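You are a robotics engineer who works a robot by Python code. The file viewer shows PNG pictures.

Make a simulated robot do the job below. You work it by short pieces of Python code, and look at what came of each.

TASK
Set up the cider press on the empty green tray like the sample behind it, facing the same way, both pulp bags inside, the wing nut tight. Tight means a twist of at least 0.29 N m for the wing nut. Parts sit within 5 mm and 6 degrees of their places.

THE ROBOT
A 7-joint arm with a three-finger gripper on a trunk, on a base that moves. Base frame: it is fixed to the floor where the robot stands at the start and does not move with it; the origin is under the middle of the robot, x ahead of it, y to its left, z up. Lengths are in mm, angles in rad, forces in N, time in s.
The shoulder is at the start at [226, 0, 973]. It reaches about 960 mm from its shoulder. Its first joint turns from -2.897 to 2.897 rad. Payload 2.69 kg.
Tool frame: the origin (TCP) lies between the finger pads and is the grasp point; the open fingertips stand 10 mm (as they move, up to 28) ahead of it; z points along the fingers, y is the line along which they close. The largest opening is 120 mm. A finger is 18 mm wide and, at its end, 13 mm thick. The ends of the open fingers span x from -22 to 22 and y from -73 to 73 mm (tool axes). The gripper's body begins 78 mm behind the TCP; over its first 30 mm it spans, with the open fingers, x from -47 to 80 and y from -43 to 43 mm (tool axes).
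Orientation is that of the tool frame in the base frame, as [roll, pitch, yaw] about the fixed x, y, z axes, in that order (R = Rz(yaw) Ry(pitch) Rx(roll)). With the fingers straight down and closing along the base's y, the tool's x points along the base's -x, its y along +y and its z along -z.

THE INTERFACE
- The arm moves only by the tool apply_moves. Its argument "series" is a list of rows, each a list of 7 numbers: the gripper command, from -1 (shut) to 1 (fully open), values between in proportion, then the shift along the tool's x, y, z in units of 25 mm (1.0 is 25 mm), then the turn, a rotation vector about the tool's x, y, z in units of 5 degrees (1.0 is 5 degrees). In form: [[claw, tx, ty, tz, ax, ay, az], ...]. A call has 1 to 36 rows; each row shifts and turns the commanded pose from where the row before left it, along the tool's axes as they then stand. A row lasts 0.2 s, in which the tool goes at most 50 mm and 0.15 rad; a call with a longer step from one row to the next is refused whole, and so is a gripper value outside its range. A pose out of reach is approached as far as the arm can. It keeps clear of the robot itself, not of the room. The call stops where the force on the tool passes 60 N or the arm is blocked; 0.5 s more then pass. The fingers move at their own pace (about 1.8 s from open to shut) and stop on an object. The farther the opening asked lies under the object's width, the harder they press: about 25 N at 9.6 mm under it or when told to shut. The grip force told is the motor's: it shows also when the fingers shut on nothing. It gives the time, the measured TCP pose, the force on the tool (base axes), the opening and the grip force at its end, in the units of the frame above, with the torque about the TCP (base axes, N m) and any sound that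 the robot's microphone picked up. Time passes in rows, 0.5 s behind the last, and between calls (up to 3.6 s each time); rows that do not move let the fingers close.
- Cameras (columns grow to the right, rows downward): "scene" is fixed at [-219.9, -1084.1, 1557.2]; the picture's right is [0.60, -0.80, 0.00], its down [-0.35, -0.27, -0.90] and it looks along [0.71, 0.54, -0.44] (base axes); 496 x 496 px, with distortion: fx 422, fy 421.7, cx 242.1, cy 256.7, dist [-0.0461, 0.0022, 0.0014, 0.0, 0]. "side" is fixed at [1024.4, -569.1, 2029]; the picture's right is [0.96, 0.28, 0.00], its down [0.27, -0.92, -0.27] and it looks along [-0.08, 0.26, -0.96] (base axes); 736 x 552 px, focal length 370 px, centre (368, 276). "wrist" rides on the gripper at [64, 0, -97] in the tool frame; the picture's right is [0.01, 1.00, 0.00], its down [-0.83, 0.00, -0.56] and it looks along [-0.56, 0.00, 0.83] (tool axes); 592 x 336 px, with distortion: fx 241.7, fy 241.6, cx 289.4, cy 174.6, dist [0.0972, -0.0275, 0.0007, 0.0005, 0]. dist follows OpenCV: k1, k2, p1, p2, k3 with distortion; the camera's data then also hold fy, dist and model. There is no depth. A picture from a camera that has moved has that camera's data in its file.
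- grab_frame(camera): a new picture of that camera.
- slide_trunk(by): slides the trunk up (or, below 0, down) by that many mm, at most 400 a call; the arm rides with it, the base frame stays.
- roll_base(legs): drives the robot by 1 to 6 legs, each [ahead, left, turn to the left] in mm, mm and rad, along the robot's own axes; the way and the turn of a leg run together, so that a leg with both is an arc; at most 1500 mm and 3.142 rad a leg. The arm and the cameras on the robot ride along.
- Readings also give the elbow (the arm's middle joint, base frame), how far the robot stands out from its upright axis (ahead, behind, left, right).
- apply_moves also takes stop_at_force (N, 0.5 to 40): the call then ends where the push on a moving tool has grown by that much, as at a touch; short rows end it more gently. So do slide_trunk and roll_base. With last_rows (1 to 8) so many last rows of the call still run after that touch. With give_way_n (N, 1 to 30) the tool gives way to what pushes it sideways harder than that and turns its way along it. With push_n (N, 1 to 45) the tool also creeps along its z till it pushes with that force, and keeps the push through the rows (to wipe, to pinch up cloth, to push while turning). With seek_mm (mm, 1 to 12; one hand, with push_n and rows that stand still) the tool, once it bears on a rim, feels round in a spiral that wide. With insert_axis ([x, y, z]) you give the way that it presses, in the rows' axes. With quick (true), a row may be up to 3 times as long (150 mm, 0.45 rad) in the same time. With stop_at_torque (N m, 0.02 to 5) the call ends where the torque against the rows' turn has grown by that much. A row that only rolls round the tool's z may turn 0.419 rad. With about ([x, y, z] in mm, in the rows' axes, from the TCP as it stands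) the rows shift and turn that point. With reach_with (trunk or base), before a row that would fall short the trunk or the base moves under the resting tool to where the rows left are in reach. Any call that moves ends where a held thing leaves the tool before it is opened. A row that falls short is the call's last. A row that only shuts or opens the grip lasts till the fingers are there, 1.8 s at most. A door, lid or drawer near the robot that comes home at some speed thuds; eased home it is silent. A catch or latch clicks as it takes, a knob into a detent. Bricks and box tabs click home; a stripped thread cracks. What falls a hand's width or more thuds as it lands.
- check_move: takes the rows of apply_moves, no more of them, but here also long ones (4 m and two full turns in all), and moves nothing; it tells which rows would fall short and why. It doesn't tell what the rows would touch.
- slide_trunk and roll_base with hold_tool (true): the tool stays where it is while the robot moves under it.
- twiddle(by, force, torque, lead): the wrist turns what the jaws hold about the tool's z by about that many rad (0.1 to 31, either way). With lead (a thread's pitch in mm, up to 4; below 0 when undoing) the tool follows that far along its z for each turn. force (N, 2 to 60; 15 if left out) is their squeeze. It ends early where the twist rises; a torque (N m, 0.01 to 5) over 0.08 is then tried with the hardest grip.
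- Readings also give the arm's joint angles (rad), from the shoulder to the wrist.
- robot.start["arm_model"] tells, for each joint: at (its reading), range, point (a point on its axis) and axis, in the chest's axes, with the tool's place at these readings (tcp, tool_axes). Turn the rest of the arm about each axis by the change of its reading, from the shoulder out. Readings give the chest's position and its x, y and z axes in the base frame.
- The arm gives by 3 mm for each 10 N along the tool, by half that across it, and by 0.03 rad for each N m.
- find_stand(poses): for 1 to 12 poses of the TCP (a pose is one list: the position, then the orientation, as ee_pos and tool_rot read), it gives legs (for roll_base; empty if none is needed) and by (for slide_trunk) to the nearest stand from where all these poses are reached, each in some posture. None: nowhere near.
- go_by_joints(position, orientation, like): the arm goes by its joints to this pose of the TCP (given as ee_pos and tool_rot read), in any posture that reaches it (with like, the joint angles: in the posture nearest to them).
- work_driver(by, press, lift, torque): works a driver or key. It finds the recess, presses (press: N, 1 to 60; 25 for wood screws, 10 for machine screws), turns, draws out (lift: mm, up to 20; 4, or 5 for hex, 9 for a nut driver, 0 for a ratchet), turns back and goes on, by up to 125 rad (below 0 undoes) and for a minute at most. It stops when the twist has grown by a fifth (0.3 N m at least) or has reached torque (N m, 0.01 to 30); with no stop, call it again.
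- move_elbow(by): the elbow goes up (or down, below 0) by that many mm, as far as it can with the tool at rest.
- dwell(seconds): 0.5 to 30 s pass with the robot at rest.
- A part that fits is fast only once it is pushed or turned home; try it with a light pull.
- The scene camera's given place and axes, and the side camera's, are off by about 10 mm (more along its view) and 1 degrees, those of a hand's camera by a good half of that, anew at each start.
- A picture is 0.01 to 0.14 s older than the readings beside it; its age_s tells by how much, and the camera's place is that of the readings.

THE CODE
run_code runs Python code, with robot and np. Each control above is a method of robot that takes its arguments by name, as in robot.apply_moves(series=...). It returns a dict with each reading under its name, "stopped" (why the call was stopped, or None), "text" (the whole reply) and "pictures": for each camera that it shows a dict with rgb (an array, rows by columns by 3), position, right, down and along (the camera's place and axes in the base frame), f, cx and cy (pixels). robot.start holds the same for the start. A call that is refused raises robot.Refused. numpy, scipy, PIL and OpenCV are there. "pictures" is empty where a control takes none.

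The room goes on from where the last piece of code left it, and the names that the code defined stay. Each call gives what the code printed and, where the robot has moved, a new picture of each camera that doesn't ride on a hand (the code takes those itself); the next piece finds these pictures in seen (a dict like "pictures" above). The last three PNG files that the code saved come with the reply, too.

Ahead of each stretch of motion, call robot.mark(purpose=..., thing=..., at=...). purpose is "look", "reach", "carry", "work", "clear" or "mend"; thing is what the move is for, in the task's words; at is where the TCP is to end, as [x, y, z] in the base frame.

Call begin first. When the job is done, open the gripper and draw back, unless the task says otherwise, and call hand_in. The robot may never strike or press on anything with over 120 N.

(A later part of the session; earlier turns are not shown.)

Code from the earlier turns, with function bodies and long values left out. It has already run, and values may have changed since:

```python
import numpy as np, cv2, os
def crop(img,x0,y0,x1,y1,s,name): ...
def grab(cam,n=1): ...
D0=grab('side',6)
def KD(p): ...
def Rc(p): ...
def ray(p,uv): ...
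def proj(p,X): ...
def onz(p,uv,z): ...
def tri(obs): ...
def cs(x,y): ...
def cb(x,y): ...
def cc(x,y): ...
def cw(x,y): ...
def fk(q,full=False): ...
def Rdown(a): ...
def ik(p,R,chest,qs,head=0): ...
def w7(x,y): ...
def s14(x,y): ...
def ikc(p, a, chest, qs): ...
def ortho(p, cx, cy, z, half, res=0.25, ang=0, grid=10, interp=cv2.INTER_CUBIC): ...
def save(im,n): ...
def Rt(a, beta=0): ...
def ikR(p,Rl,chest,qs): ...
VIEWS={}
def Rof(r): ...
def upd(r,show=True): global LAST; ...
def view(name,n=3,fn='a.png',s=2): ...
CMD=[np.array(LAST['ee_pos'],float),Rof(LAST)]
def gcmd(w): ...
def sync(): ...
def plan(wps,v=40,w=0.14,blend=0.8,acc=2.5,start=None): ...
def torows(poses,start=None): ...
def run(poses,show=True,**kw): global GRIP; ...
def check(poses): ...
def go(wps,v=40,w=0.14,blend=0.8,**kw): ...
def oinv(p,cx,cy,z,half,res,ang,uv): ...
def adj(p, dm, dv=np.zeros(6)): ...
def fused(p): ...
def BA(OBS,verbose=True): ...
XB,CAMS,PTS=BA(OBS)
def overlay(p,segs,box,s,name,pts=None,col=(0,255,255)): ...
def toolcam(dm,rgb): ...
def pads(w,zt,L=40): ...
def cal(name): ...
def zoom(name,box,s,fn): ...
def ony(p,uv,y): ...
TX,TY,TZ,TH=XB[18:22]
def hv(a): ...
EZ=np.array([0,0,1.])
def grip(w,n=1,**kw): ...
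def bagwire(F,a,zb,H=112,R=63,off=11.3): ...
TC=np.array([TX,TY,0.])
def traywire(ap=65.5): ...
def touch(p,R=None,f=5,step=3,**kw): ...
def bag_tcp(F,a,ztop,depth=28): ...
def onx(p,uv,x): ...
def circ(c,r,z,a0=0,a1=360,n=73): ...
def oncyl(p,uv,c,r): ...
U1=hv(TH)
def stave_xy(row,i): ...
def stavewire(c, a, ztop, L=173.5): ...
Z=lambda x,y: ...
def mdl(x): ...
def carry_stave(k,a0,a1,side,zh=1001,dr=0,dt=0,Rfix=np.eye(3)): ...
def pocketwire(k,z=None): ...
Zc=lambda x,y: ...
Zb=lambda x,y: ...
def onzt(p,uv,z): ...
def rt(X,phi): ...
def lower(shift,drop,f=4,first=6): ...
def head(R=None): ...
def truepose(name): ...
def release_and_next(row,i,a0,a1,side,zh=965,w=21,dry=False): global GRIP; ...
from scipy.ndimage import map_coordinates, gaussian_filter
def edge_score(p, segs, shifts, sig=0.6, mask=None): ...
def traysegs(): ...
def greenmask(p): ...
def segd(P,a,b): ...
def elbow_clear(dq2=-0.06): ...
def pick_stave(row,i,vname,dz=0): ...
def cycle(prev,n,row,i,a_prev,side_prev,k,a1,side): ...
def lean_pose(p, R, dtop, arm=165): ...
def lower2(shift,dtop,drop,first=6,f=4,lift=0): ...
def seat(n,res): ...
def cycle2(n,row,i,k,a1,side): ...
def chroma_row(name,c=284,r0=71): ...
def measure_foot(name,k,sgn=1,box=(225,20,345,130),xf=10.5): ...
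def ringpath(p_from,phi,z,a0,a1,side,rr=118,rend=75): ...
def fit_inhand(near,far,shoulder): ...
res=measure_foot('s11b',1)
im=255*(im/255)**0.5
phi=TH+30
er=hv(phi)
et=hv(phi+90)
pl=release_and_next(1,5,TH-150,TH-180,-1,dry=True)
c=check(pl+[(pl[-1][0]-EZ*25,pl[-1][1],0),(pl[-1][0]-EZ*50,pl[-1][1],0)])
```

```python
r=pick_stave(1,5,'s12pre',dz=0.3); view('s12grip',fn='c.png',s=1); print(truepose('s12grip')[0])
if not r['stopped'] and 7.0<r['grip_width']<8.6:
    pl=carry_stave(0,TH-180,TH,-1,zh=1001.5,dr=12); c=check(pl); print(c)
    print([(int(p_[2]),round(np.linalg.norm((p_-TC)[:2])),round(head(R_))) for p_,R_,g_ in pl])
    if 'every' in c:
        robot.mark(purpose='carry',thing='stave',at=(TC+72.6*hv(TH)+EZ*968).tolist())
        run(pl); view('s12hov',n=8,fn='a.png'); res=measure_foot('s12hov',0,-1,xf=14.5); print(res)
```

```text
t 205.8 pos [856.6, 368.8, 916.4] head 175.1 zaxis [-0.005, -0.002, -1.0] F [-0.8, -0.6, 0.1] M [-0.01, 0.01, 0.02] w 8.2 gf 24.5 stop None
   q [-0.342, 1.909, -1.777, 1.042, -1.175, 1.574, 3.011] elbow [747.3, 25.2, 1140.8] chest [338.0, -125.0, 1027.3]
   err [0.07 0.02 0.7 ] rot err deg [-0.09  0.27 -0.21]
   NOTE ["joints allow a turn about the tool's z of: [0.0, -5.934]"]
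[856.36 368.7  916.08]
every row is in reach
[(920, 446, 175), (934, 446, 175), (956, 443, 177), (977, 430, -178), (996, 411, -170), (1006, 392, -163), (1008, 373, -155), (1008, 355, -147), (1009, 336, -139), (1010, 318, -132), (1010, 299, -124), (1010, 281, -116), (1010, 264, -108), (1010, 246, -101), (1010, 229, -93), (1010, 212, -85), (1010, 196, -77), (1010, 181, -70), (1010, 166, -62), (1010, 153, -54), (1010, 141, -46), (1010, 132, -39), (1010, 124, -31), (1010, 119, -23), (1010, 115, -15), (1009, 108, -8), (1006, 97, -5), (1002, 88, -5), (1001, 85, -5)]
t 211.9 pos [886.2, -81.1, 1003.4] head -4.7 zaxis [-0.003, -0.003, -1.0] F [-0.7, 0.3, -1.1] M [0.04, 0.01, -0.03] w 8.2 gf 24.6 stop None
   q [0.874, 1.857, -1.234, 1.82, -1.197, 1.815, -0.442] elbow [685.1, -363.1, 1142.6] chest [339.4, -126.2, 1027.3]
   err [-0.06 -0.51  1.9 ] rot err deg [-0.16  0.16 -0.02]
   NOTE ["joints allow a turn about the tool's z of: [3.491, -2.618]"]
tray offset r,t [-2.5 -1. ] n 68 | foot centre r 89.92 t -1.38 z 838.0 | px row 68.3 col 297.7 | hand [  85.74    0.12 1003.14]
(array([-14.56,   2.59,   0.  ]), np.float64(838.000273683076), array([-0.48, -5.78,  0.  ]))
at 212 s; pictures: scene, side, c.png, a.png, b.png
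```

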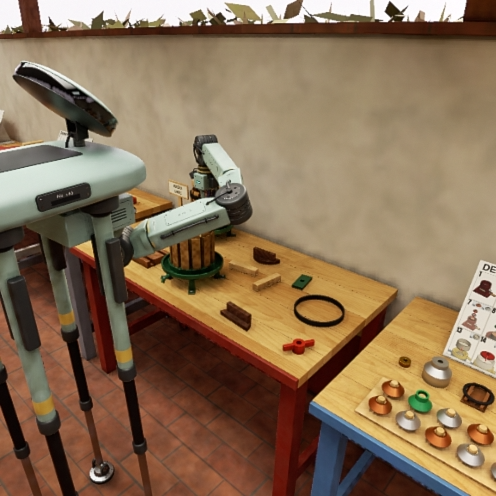

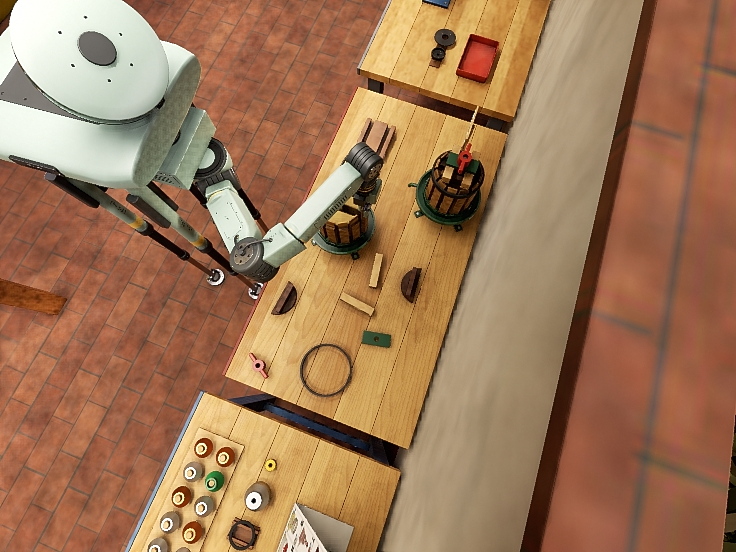

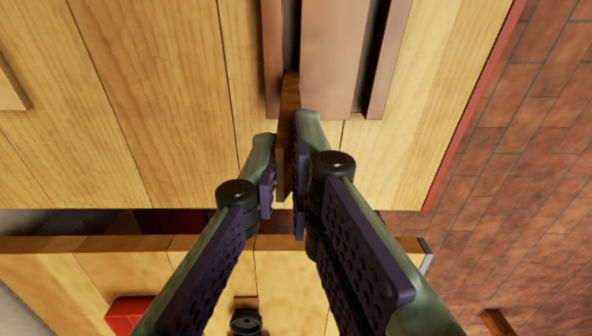

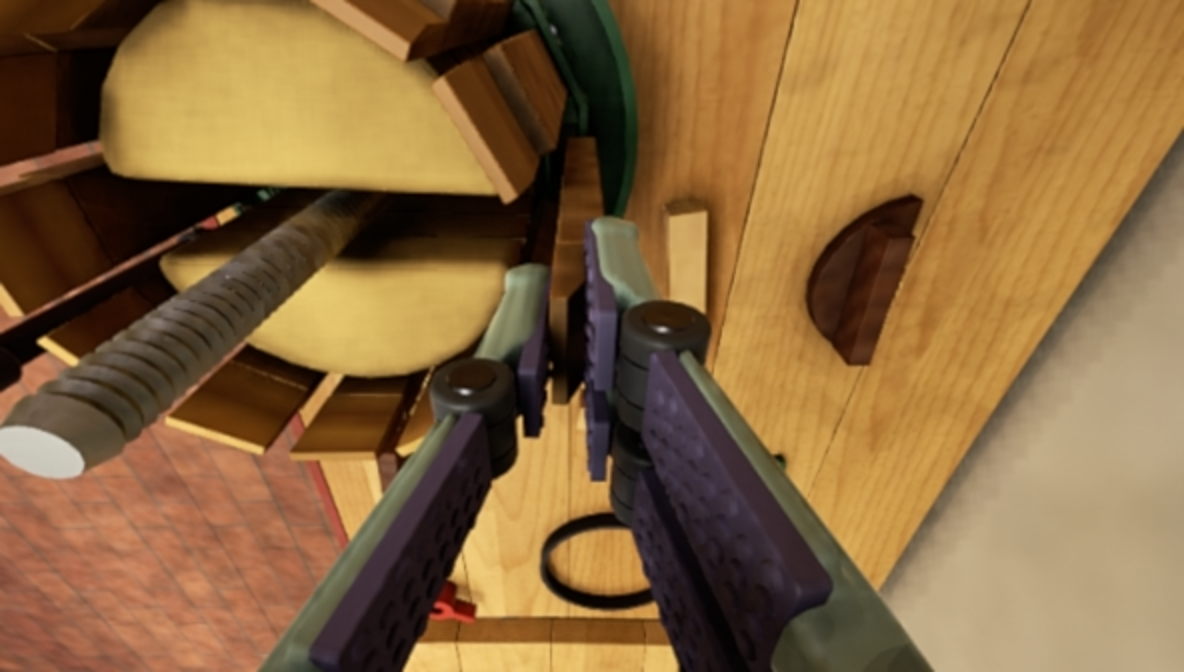

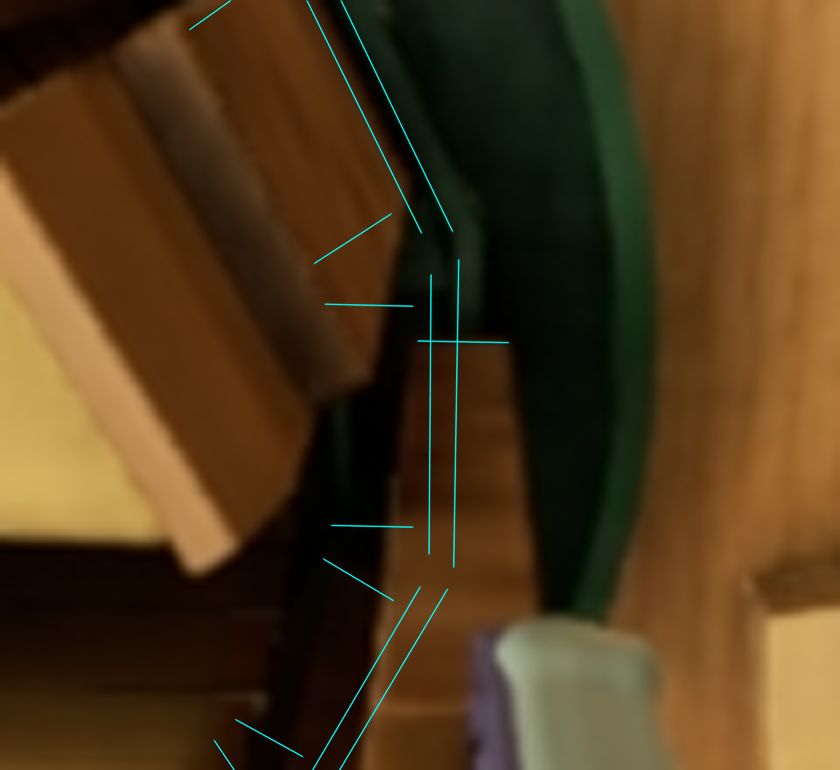

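```python
def bright(name,off,box=(255,20,325,90),s=14,fn='a.png',extra=[]):
    p=dict(cal(name)); p['position']=p['position']-off; p['rgb']=(255*(p['rgb']/255.)**0.5).astype(np.uint8)
    overlay(p,[[a,b] for a,b,_ in traysegs() if abs(a[2]-TZ)<1]+extra,box,s,fn,col=(255,0,255)); return p
phi=TH; er=hv(phi); et=hv(phi+90)
q=bright('s12hov',1.2*er+1.2*et)
im=(255*(VIEWS['s12hov']['rgb'][20:90,255:325]/255.)**0.5).astype(np.uint8); save(cv2.resize(im,None,fx=14,fy=14,interpolation=cv2.INTER_CUBIC),'b.png')
a=VIEWS['s12hov']['rgb'].astype(float)
print('wedge col',np.round(a[54:68,284:288,1].mean(1)),'from row 54'); print('foot col',np.round(a[62:74,290:296,0].mean(1)),'from row 62')
print('ring row',np.round(a[59:64,286:298,1].mean(0)),'from col 286'); print('foot row',np.round(a[70:73,279:302,0].mean(0)),'from col 279')
```

```text
wedge col [16. 18. 20. 22. 24. 23. 22. 12.  6.  5.  6.  6.  6.  6.] from row 54
foot col [13. 12.  8.  6.  6. 10. 31. 57. 64. 66. 65. 65.] from row 62
ring row [14. 15. 13. 16. 31. 35. 33. 23.  7.  2.  3.  4.] from col 286
foot row [16.  6.  4.  8. 20. 35. 41. 44. 46. 50. 53. 57. 61. 64. 68. 71. 71. 67. 49. 21.  6.  4.  3.] from col 279
at 212 s; pictures: a.png, b.png
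```

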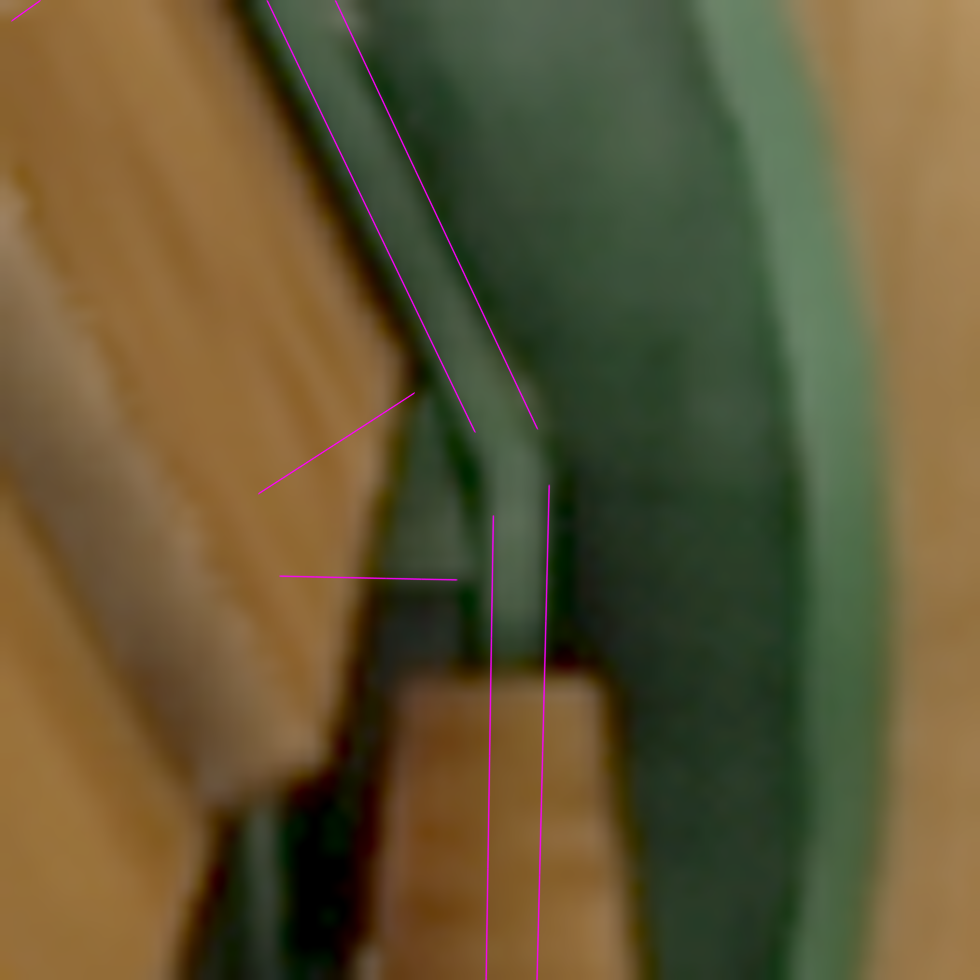

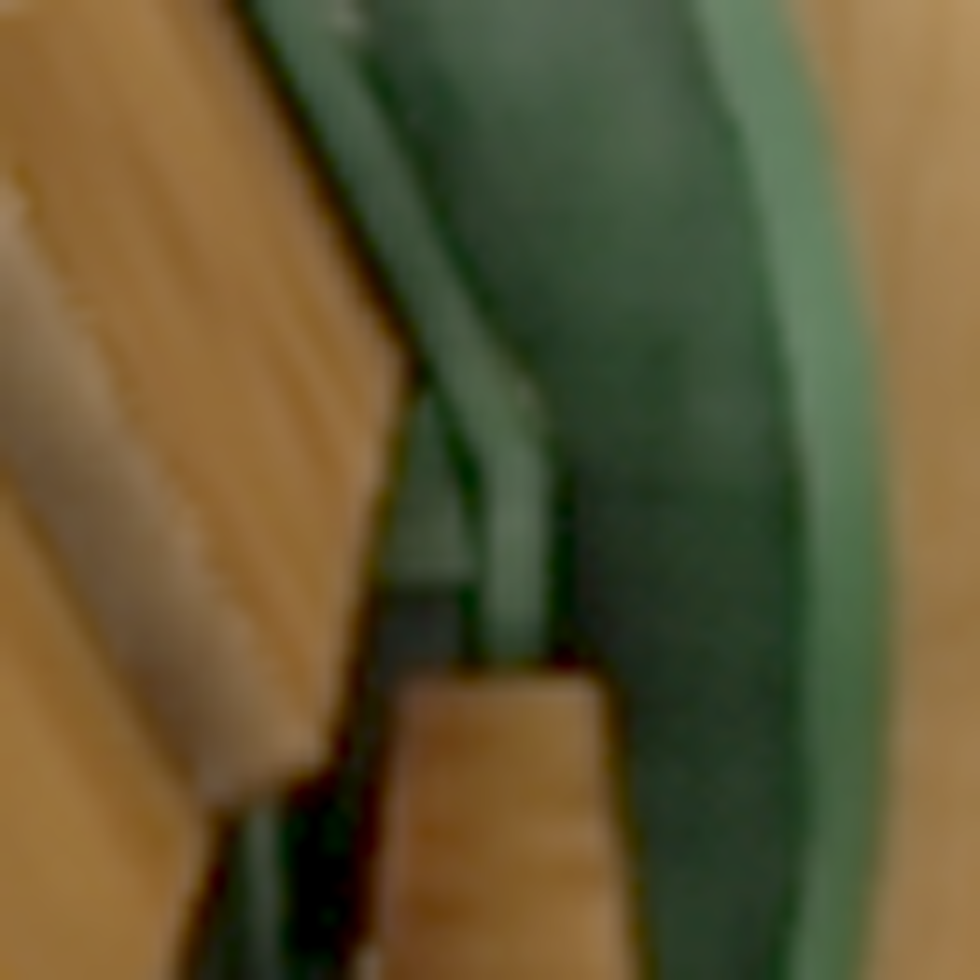

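```python
zf=q['position'][2]-97.6-166
print('wedge',rt(onz(q,[285.5,60.8],TZ),phi),'ring',rt(onz(q,[289.5,61],TZ),phi),rt(onz(q,[293.3,61],TZ),phi))
fe=rt(onz(q,[290,68.15],zf),phi); A=rt(onz(q,[283.1,71],zf+11),phi); B=rt(onz(q,[297.45,71],zf+11),phi); print(fe,A,B)
we=rt(onz(q,[285.5,60.8],TZ),phi)[1]
tcn=fe[1]-14.9-(we-15.8); rc=0.5*(A[0]+B[0]); print('foot centre',rc,tcn)
sh=(75.2-rc)*er-tcn*et
go([(CMD[0]+sh-EZ*4,None)],v=8)
view('s12hov2',n=8,fn=None); print(rt(truepose('s12hov2')[0],phi),rt(truepose('s12hov')[0],phi))
q=bright('s12hov2',1.2*er+1.2*et)
im=(255*(VIEWS['s12hov2']['rgb'][20:90,255:325]/255.)**0.5).astype(np.uint8); save(cv2.resize(im,None,fx=14,fy=14,interpolation=cv2.INTER_CUBIC),'b.png')
```

```text
wedge [ 80.82  15.88 825.69] ring [ 84.93  15.77 825.69] [ 88.83  15.83 825.69]
[ 85.55  11.28 837.  ] [ 78.92  10.76 848.  ] [ 92.79  11.   848.  ]
foot centre 85.85381550980709 -3.7002783826464842
t 212.9 pos [875.6, -76.8, 998.4] head -4.8 zaxis [-0.007, 0.003, -1.0] F [-0.2, -0.5, -1.6] M [-0.02, -0.01, 0.04] w 8.2 gf 25.1 stop None
   q [0.883, 1.852, -1.23, 1.859, -1.189, 1.805, -0.412] elbow [683.8, -366.3, 1140.8] chest [339.5, -126.2, 1027.3]
   err [-0.35 -0.78  0.9 ] rot err deg [ 0.15  0.42 -0.07]
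   NOTE ["joints allow a turn about the tool's z of: [3.491, -2.618]"]
[ 73.59   2.78 998.53] [  84.49   -0.38 1003.14]
at 213 s; pictures: scene, side, a.png, b.png
```

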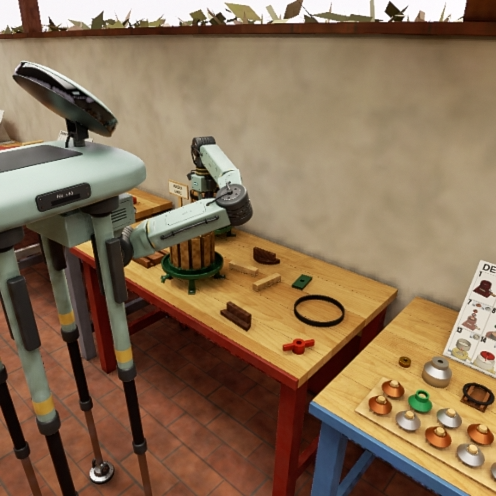

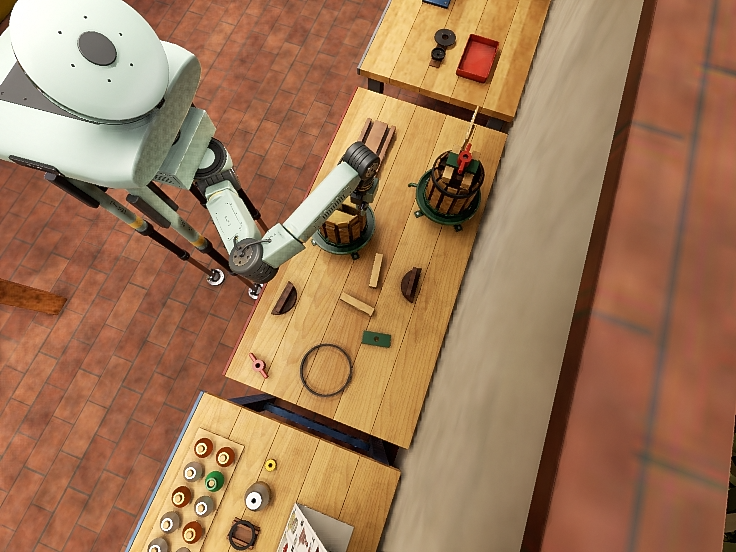

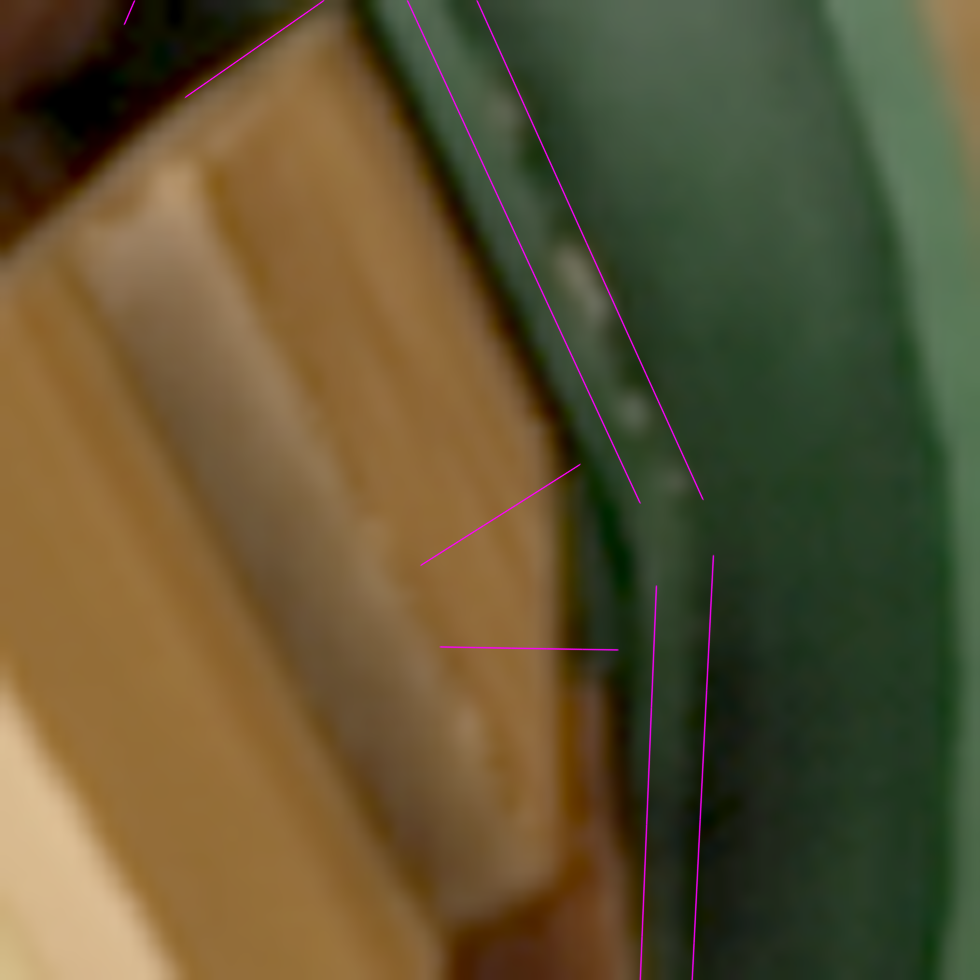

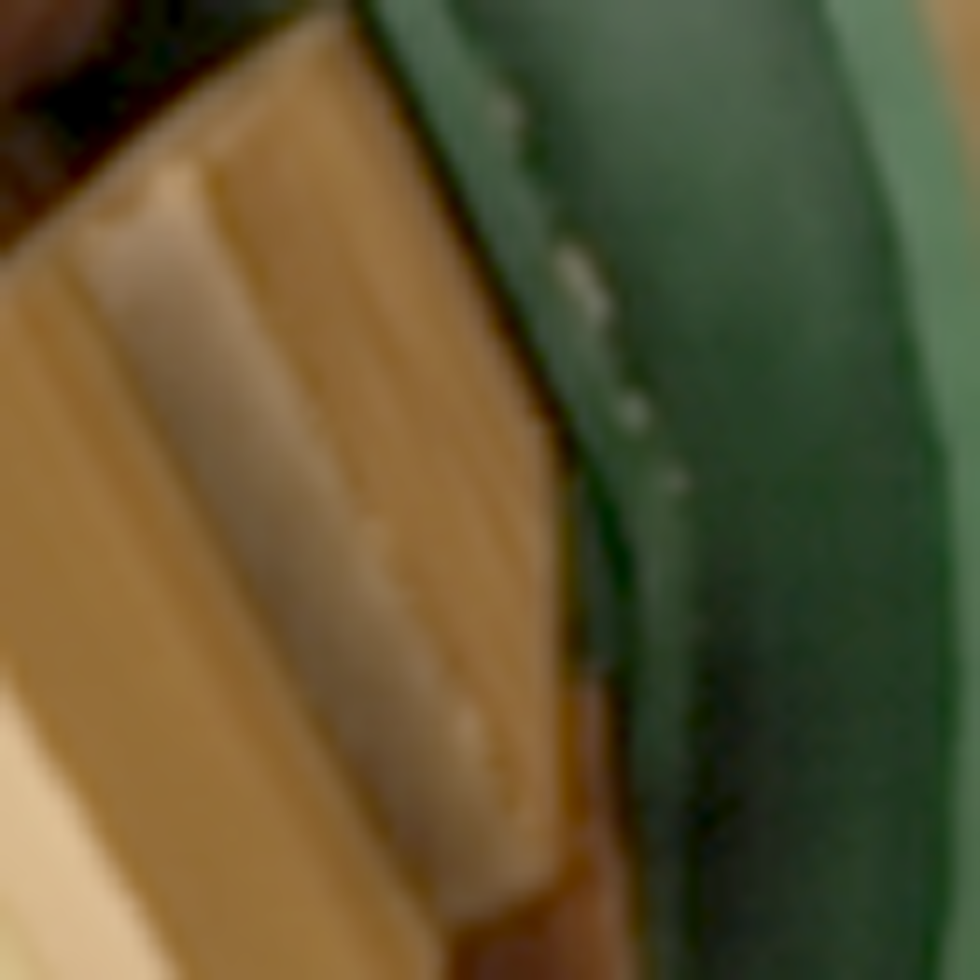

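```python
def ringfit(name):
    p=cal(name); im=p['rgb'].astype(np.float32); g=im[...,1]
    out=[]
    for k,ts in [(0,(17,20)),(1,(-20,-16,-12,-8,-4,0,4,8,12,16)),(2,(-18,-14,-10,-6))]:
        ph=TH+30*k
        for t in ts:
            rs=np.arange(81,93.1,0.1); u=proj(p,np.array([TC+r*hv(ph)+t*hv(ph+90)+EZ*TZ for r in rs]))
            if u[:,1].min()<1: continue
            v=map_coordinates(gaussian_filter(g,0.4),[u[:,1],u[:,0]],order=1)-np.maximum(0,map_coordinates(im[...,0]-g,[u[:,1],u[:,0]],order=1))*5
            v=np.maximum(v,0); d=np.gradient(gaussian_filter(v,4)); i=np.argmax(d[:70]); out.append((k,t,rs[i]))
    return np.array(out)
for nm in ('s12hov','s12hov2'):
    o=ringfit(nm); print(nm,[(k,np.round(o[o[:,0]==k,2],1).tolist()) for k in (0,1,2)])
```

```text
s12hov [(0, [86.1, 86.1]), (1, [86.5, 86.5, 86.1, 86.2, 85.9, 85.9, 85.9, 85.9, 86.2, 86.3]), (2, [])]
s12hov2 [(0, [81.5, 85.4]), (1, [81.5, 83.4, 84.8, 84.7, 84.7, 84.6, 85.1, 84.6, 84.8, 84.9]), (2, [])]
at 213 s; pictures: none, as the robot has not moved
```

```python
q=dict(cal('s12hov2')); q['position']=q['position']-(0.0*er+0.45*et)
zf=q['position'][2]-97.6-166
fe=rt(onz(q,[290,68.15],zf),phi); A=rt(onz(q,[283.1,71],zf+11),phi); B=rt(onz(q,[297.45,71],zf+11),phi)
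tcn=fe[1]-14.9; rc=0.5*(A[0]+B[0]); print(rc,tcn,zf)
sh=(75.2-rc)*er-tcn*et
r=lower2(sh,np.zeros(3),zf-803+4,first=2)
view('s12down',fn='a.png'); print(rt(truepose('s12down')[0],phi))
```

```text
75.29029339666565 0.7480100324637515 832.5450935335451
t 214.5 pos [875.4, -74.6, 989.2] head -4.8 zaxis [-0.007, 0.003, -1.0] F [0.4, -0.2, 1.1] M [-0.03, -0.02, 0.04] w 8.2 gf 24.7 stop stopped in row 5: the force on the tool changed by as much as was asked; the commanded pose now lies on the row's line, as far along as the tool got
   q [0.885, 1.843, -1.243, 1.873, -1.199, 1.792, -0.405] elbow [685.8, -366.3, 1134.5] chest [339.4, -126.2, 1027.3]
STOPPED: stopped in row 5: the force on the tool changed by as much as was asked; the commanded pose now lies on the row's line, as far along as the tool got
[ 73.45   4.34 989.98]
at 214 s; pictures: scene, side, a.png
```

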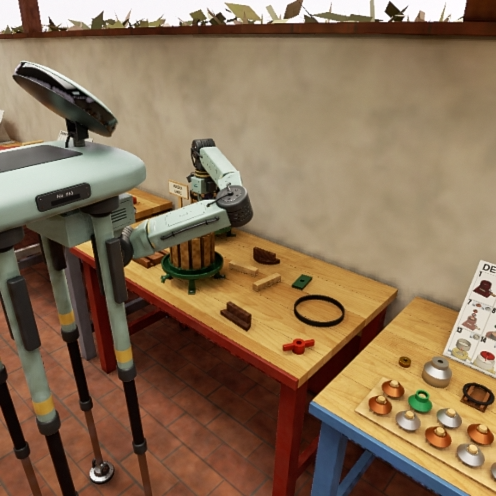

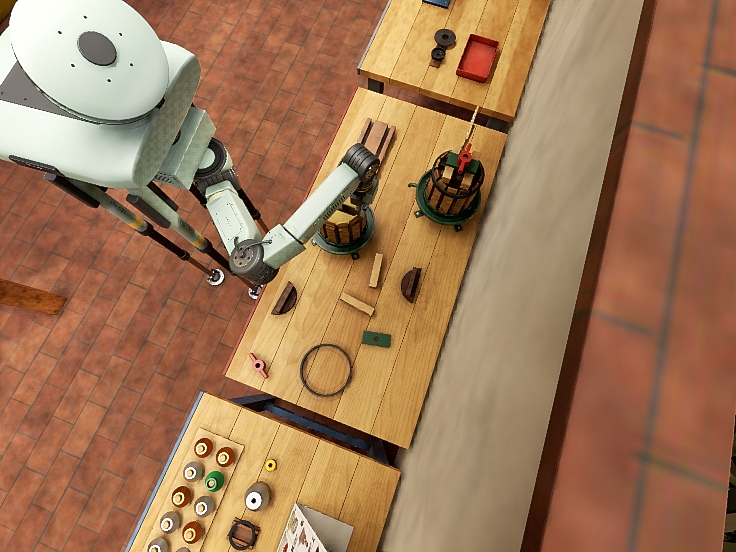

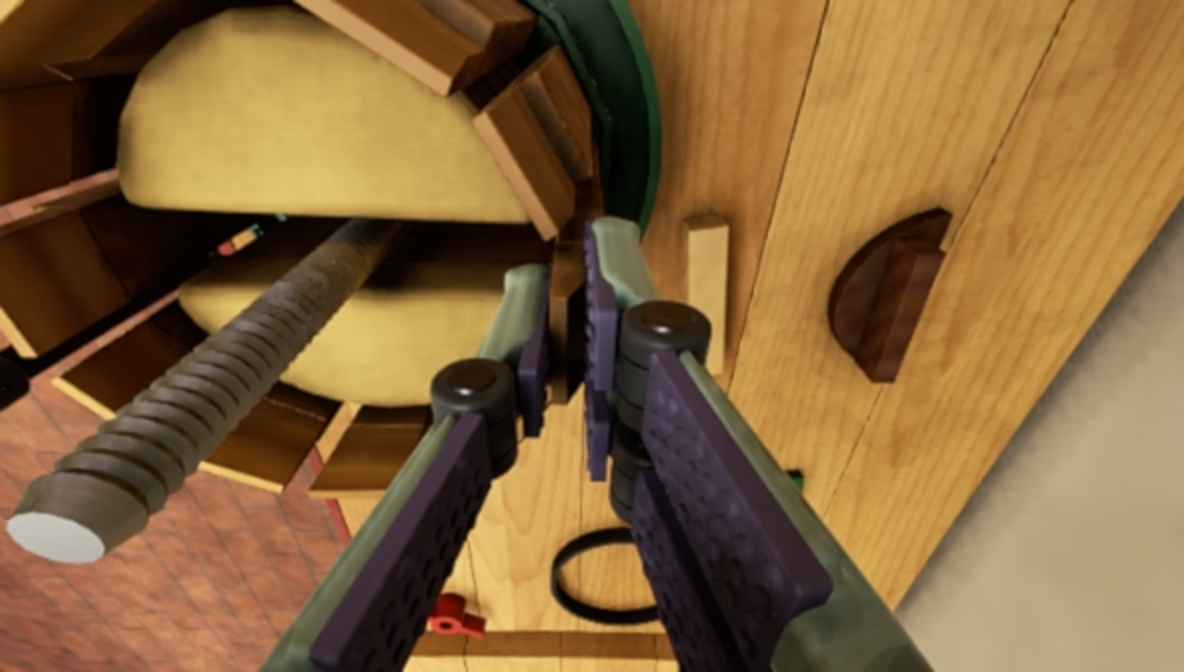

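```python
view('s12c',n=10,fn=None); o=ringfit('s12c'); print([(k,np.round(o[o[:,0]==k,2],1).tolist()) for k in (0,1,2)])
q=bright('s12c',0*er,box=(265,5,335,85),s=12)
im=(255*(VIEWS['s12c']['rgb'][5:85,265:335]/255.)**0.45).astype(np.uint8); save(cv2.resize(im,None,fx=12,fy=12,interpolation=cv2.INTER_CUBIC),'b.png')
zf=TZ
fe=rt(onz(q,[290,68.15],zf),phi); A=rt(onz(q,[283.1,71],zf+11),phi); B=rt(onz(q,[297.45,71],zf+11),phi); print(fe[1]-14.9,0.5*(A[0]+B[0]),rt(truepose('s12c')[0],phi))
# image shift of the table between the two pictures
for a,b in (('s12hov','s12hov2'),('s12hov','s12c')):
    oa=ortho(cal(a),985,-60,745,60,0.25,TH,grid=0).astype(np.float32).mean(2); ob=ortho(cal(b),985,-60,745,60,0.25,TH,grid=0).astype(np.float32).mean(2)
    hp=lambda x:(x-gaussian_filter(x,12))
    (dx,dy),rs=cv2.phaseCorrelate(hp(oa)*np.outer(np.hanning(480),np.hanning(480)),hp(ob)*np.outer(np.hanning(480),np.hanning(480))); print(a,b,'apparent shift r,t',-dy*.25,-dx*.25,rs)
```

```text
[(0, [85.9, 86.2]), (1, [86.4, 85.8, 85.5, 85.8, 85.8, 85.8, 85.8, 85.8, 85.9, 86.1]), (2, [])]
3.2236558645468048 75.27676063479109 [ 73.45   4.34 989.98]
s12hov s12hov2 apparent shift r,t -1.206733113566493 -1.2813335120521714 0.14917852842133672
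s12hov s12c apparent shift r,t -0.11812609112117656 -0.6501699528674081 0.12818582738382442
at 214 s; pictures: a.png, b.png
```

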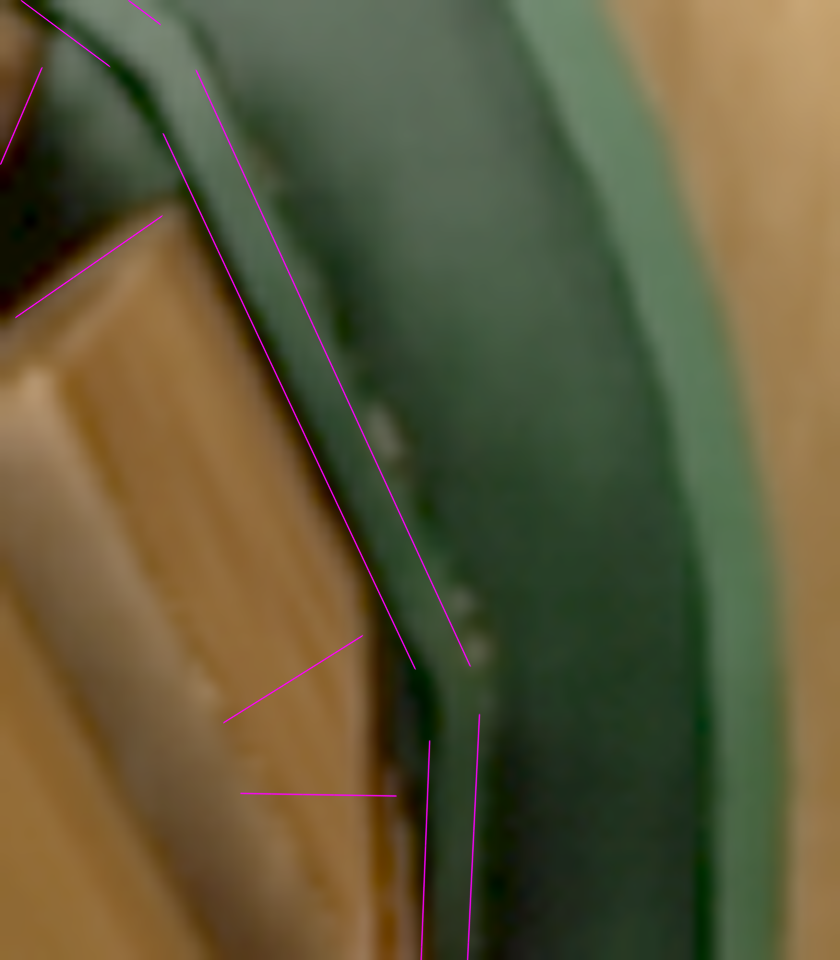

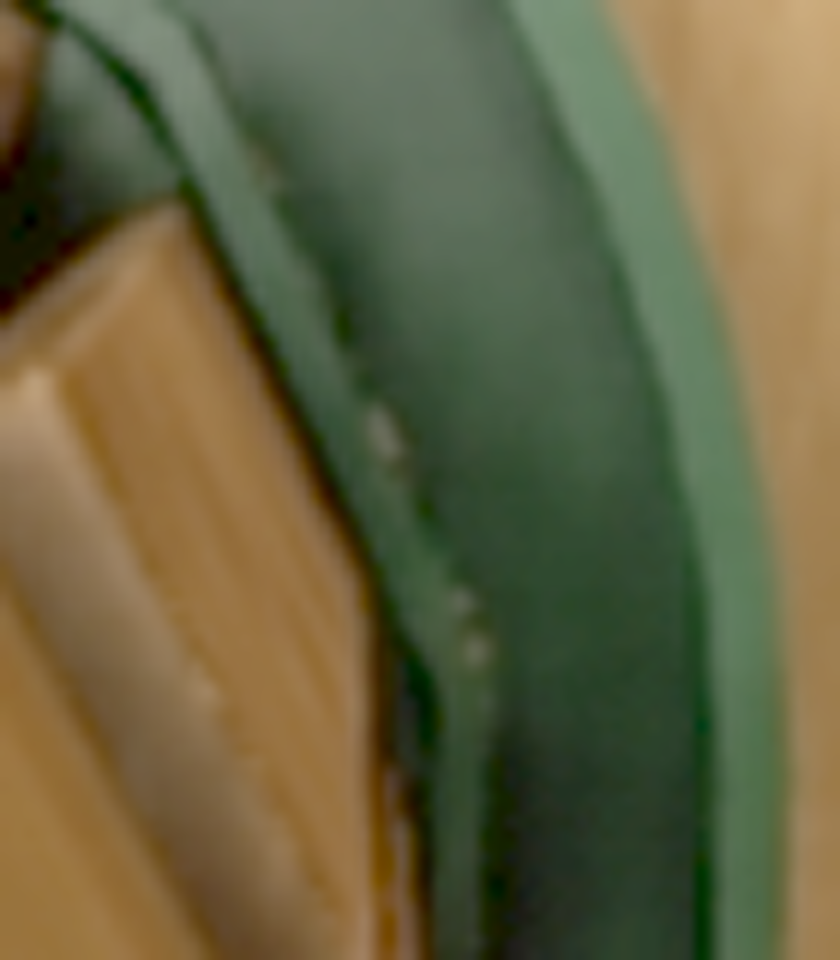

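```python
robot.mark(purpose='mend',thing='stave',at=(TC+72.6*er+EZ*968).tolist())
r=lower2(-2.7*et+0.6*er,np.zeros(3),27,first=2,lift=2.0)
view('s12down',fn='a.png'); print(rt(truepose('s12down')[0],phi))
```

```text
t 216.8 pos [875.6, -80.1, 969.2] head -4.7 zaxis [-0.007, 0.005, -1.0] F [-0.2, -0.6, 1.3] M [0.01, 0.01, 0.01] w 8.2 gf 25.2 stop stopped in row 9: the force on the tool changed by as much as was asked; the commanded pose now lies on the row's line, as far along as the tool got
   q [0.901, 1.813, -1.271, 1.904, -1.232, 1.765, -0.407] elbow [684.3, -373.2, 1123.6] chest [339.4, -126.1, 1027.3]
STOPPED: stopped in row 9: the force on the tool changed by as much as was asked; the commanded pose now lies on the row's line, as far along as the tool got
[ 73.52  -0.86 969.3 ]
at 217 s; pictures: scene, side, a.png
```

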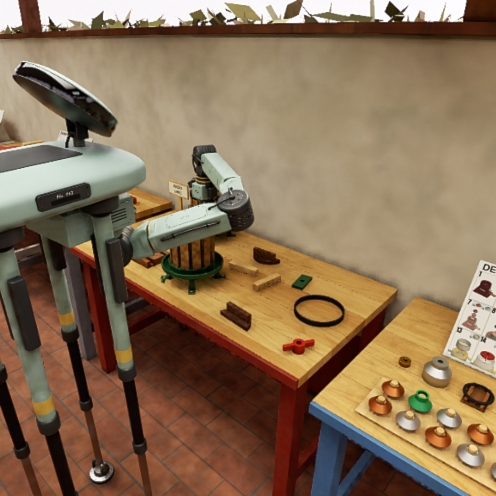

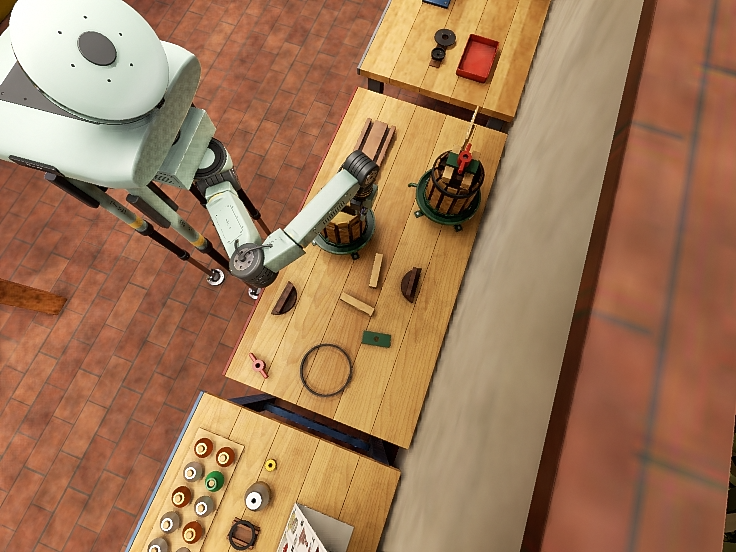

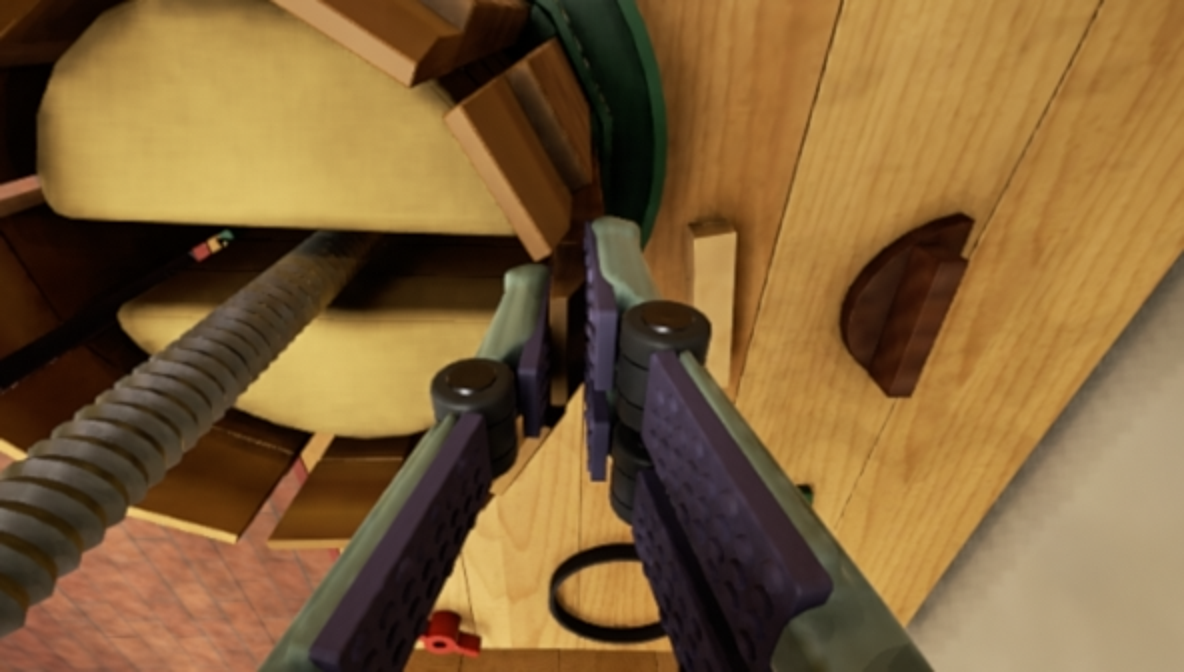

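```python
CAMS['side']=adj(D0,XB[6:12])
def hoopmask(p,cx,cy,ri,ro,z0,h,ss=3):
    m=np.zeros((336*ss,592*ss),np.uint8) if p['rgb'].shape[0]==336 else np.zeros((p['rgb'].shape[0]*ss,p['rgb'].shape[1]*ss),np.uint8)
    t=np.radians(np.arange(0,361,4)); rings=[proj(p,np.c_[cx+r*np.cos(t),cy+r*np.sin(t),np.full(len(t),z)]) for r,z in[(ri,z0),(ri,z0+h),(ro,z0+h),(ro,z0)]]
    rings=[np.round(((u+.5)*ss-.5)*16).astype(np.int32) for u in rings]
    for a,b in[(0,1),(1,2),(2,3)]:
        for i in range(len(t)-1): cv2.fillConvexPoly(m,np.array([rings[a][i],rings[a][i+1],rings[b][i+1],rings[b][i]]),255,cv2.LINE_8,4)
    return cv2.resize(m,None,fx=1/ss,fy=1/ss,interpolation=cv2.INTER_AREA)/255.
ims=[]
for nm in ['s5hov','s7hov','b2after','b2grip']:
    p=cal(nm); ims.append(cv2.resize(ortho(p,905,-560,759,110,0.4,0),(550,550)))
save(np.vstack([np.hstack(ims[:2]),np.hstack(ims[2:])]),'a.png')
save(ortho(CAMS['side'],905,-420,759,280,0.5,0,grid=20),'b.png')
```

```text
at 217 s; pictures: a.png, b.png
```

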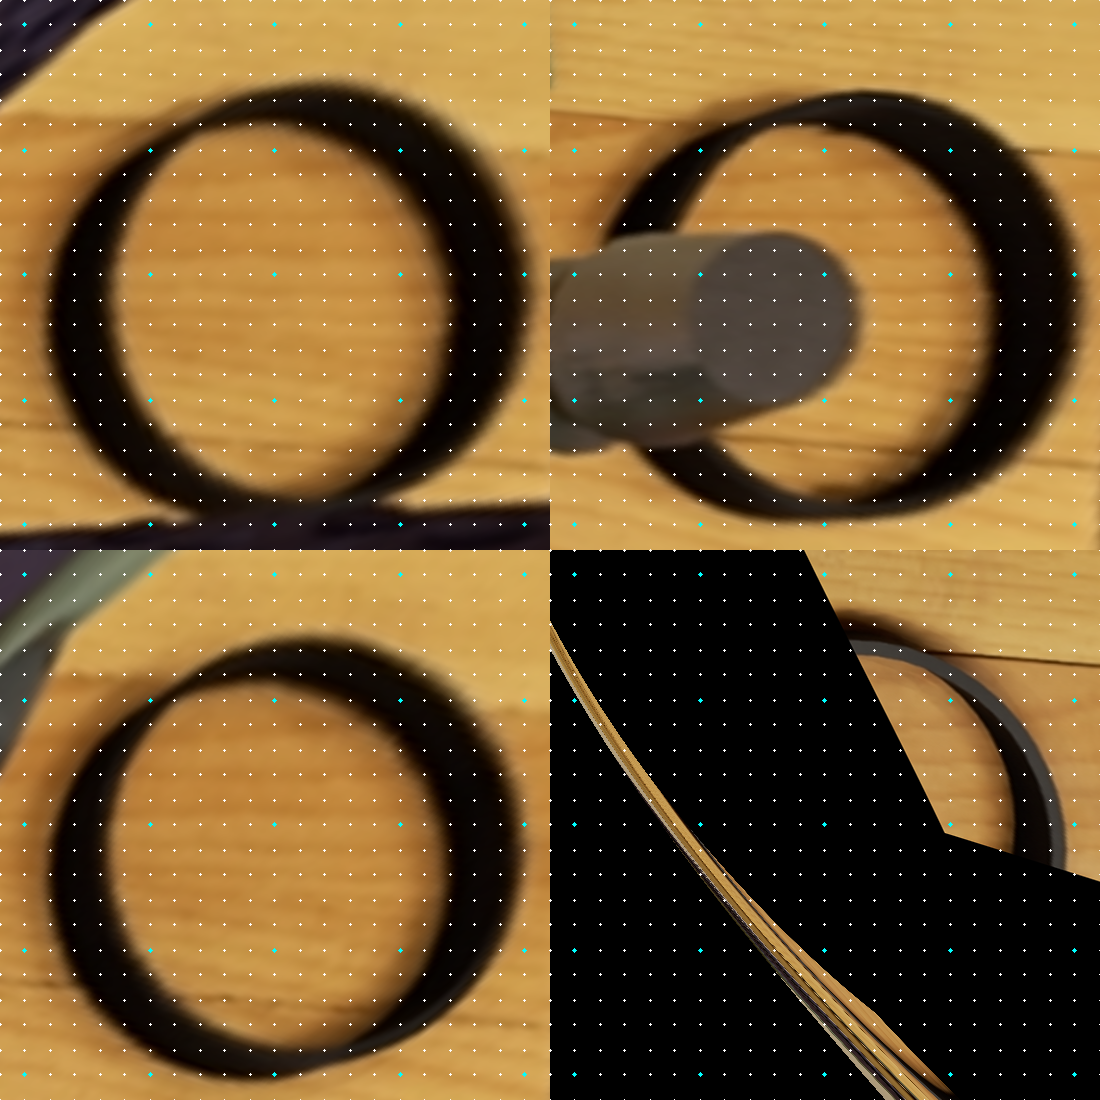

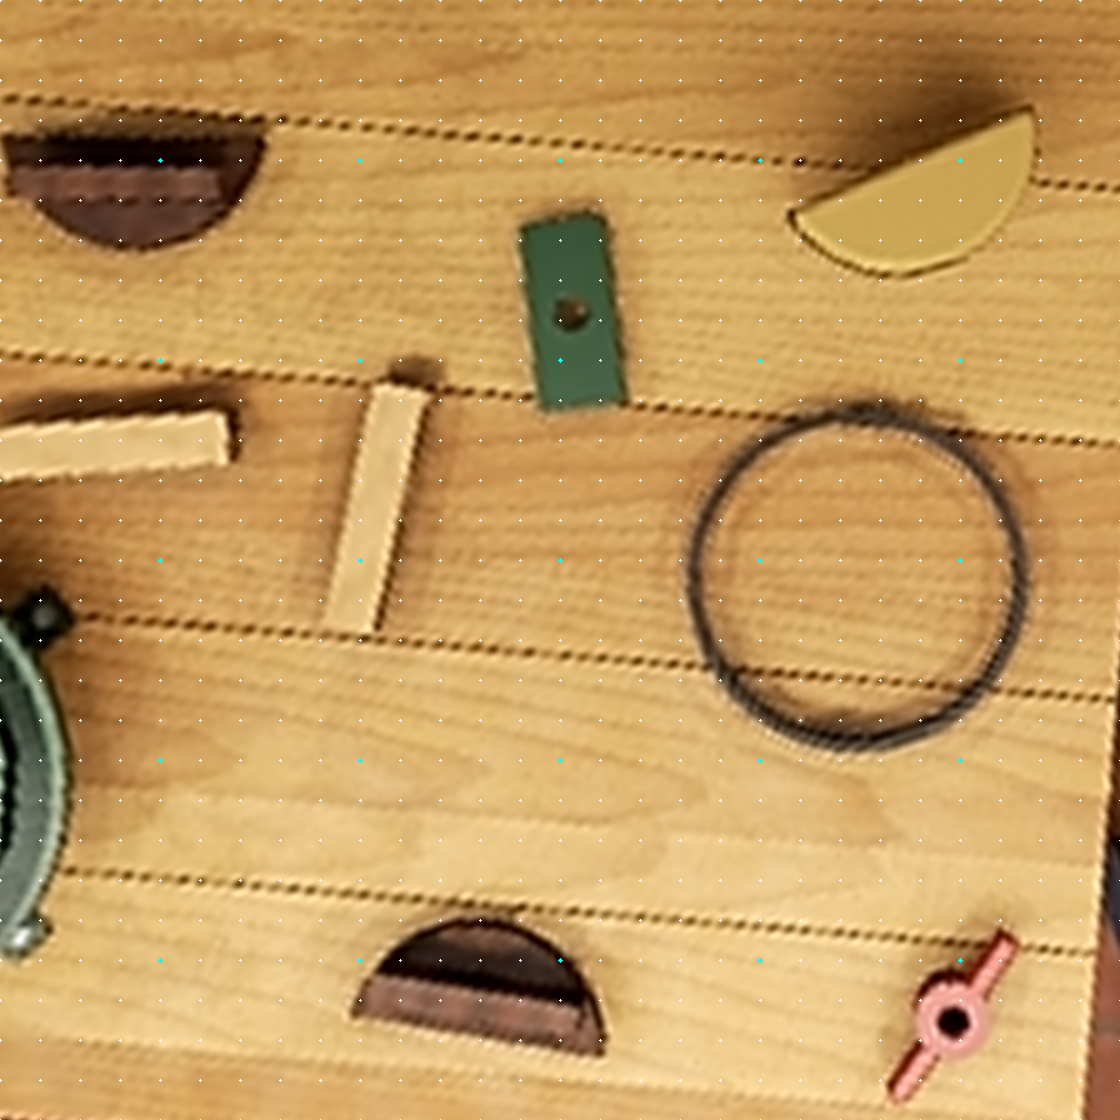

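```python
CMD[0]=truepose('s12down')[0]
robot.mark(purpose='clear',thing='stave',at=(CMD[0]+EZ*46).tolist())
run([(CMD[0].copy(),CMD[1].copy(),gcmd(21))],show=False)
HC=np.array([896.,-569.,0]); gh=HC-82*U1
robot.mark(purpose='reach',thing='hoop',at=(gh+EZ*771).tolist())
pl=plan([(CMD[0]+EZ*48,None,21,22),((868,-210,1015),Rt(TH),26),(gh+[0,25,850],None,30),(gh+[0,8,825],None,30,25)],v=45); print(check(pl)); run(pl)
view('hpre',fn='a.png'); p=cal('hpre')
overlay(p,[circ(HC,r_,z_) for r_,z_ in[(79,760),(85,760),(79,745),(85,745)]],(230,0,592,300),3,'b.png');
```

```text
NOTE ['mean force: [0.05, 0.24, 0.06]', "joints allow a turn about the tool's z of: [3.491, -2.618]"]
every row is in reach
t 221.6 pos [817.3, -553.0, 827.7] head -4.6 zaxis [0.004, -0.006, -1.0] F [-0.9, 1.1, 0.0] M [-0.02, 0.01, 0.0] w 29.6 gf 0.0 stop None
   q [1.614, 1.625, -1.536, 1.52, -1.524, 1.602, -1.578] elbow [460.1, -484.3, 1047.9] chest [339.5, -126.2, 1027.1]
   err [3.02 1.24 2.7 ] rot err deg [-0.36 -0.23  0.16]
   NOTE ["joints allow a turn about the tool's z of: [4.538, -1.396]"]
at 222 s; pictures: scene, side, a.png, b.png
```

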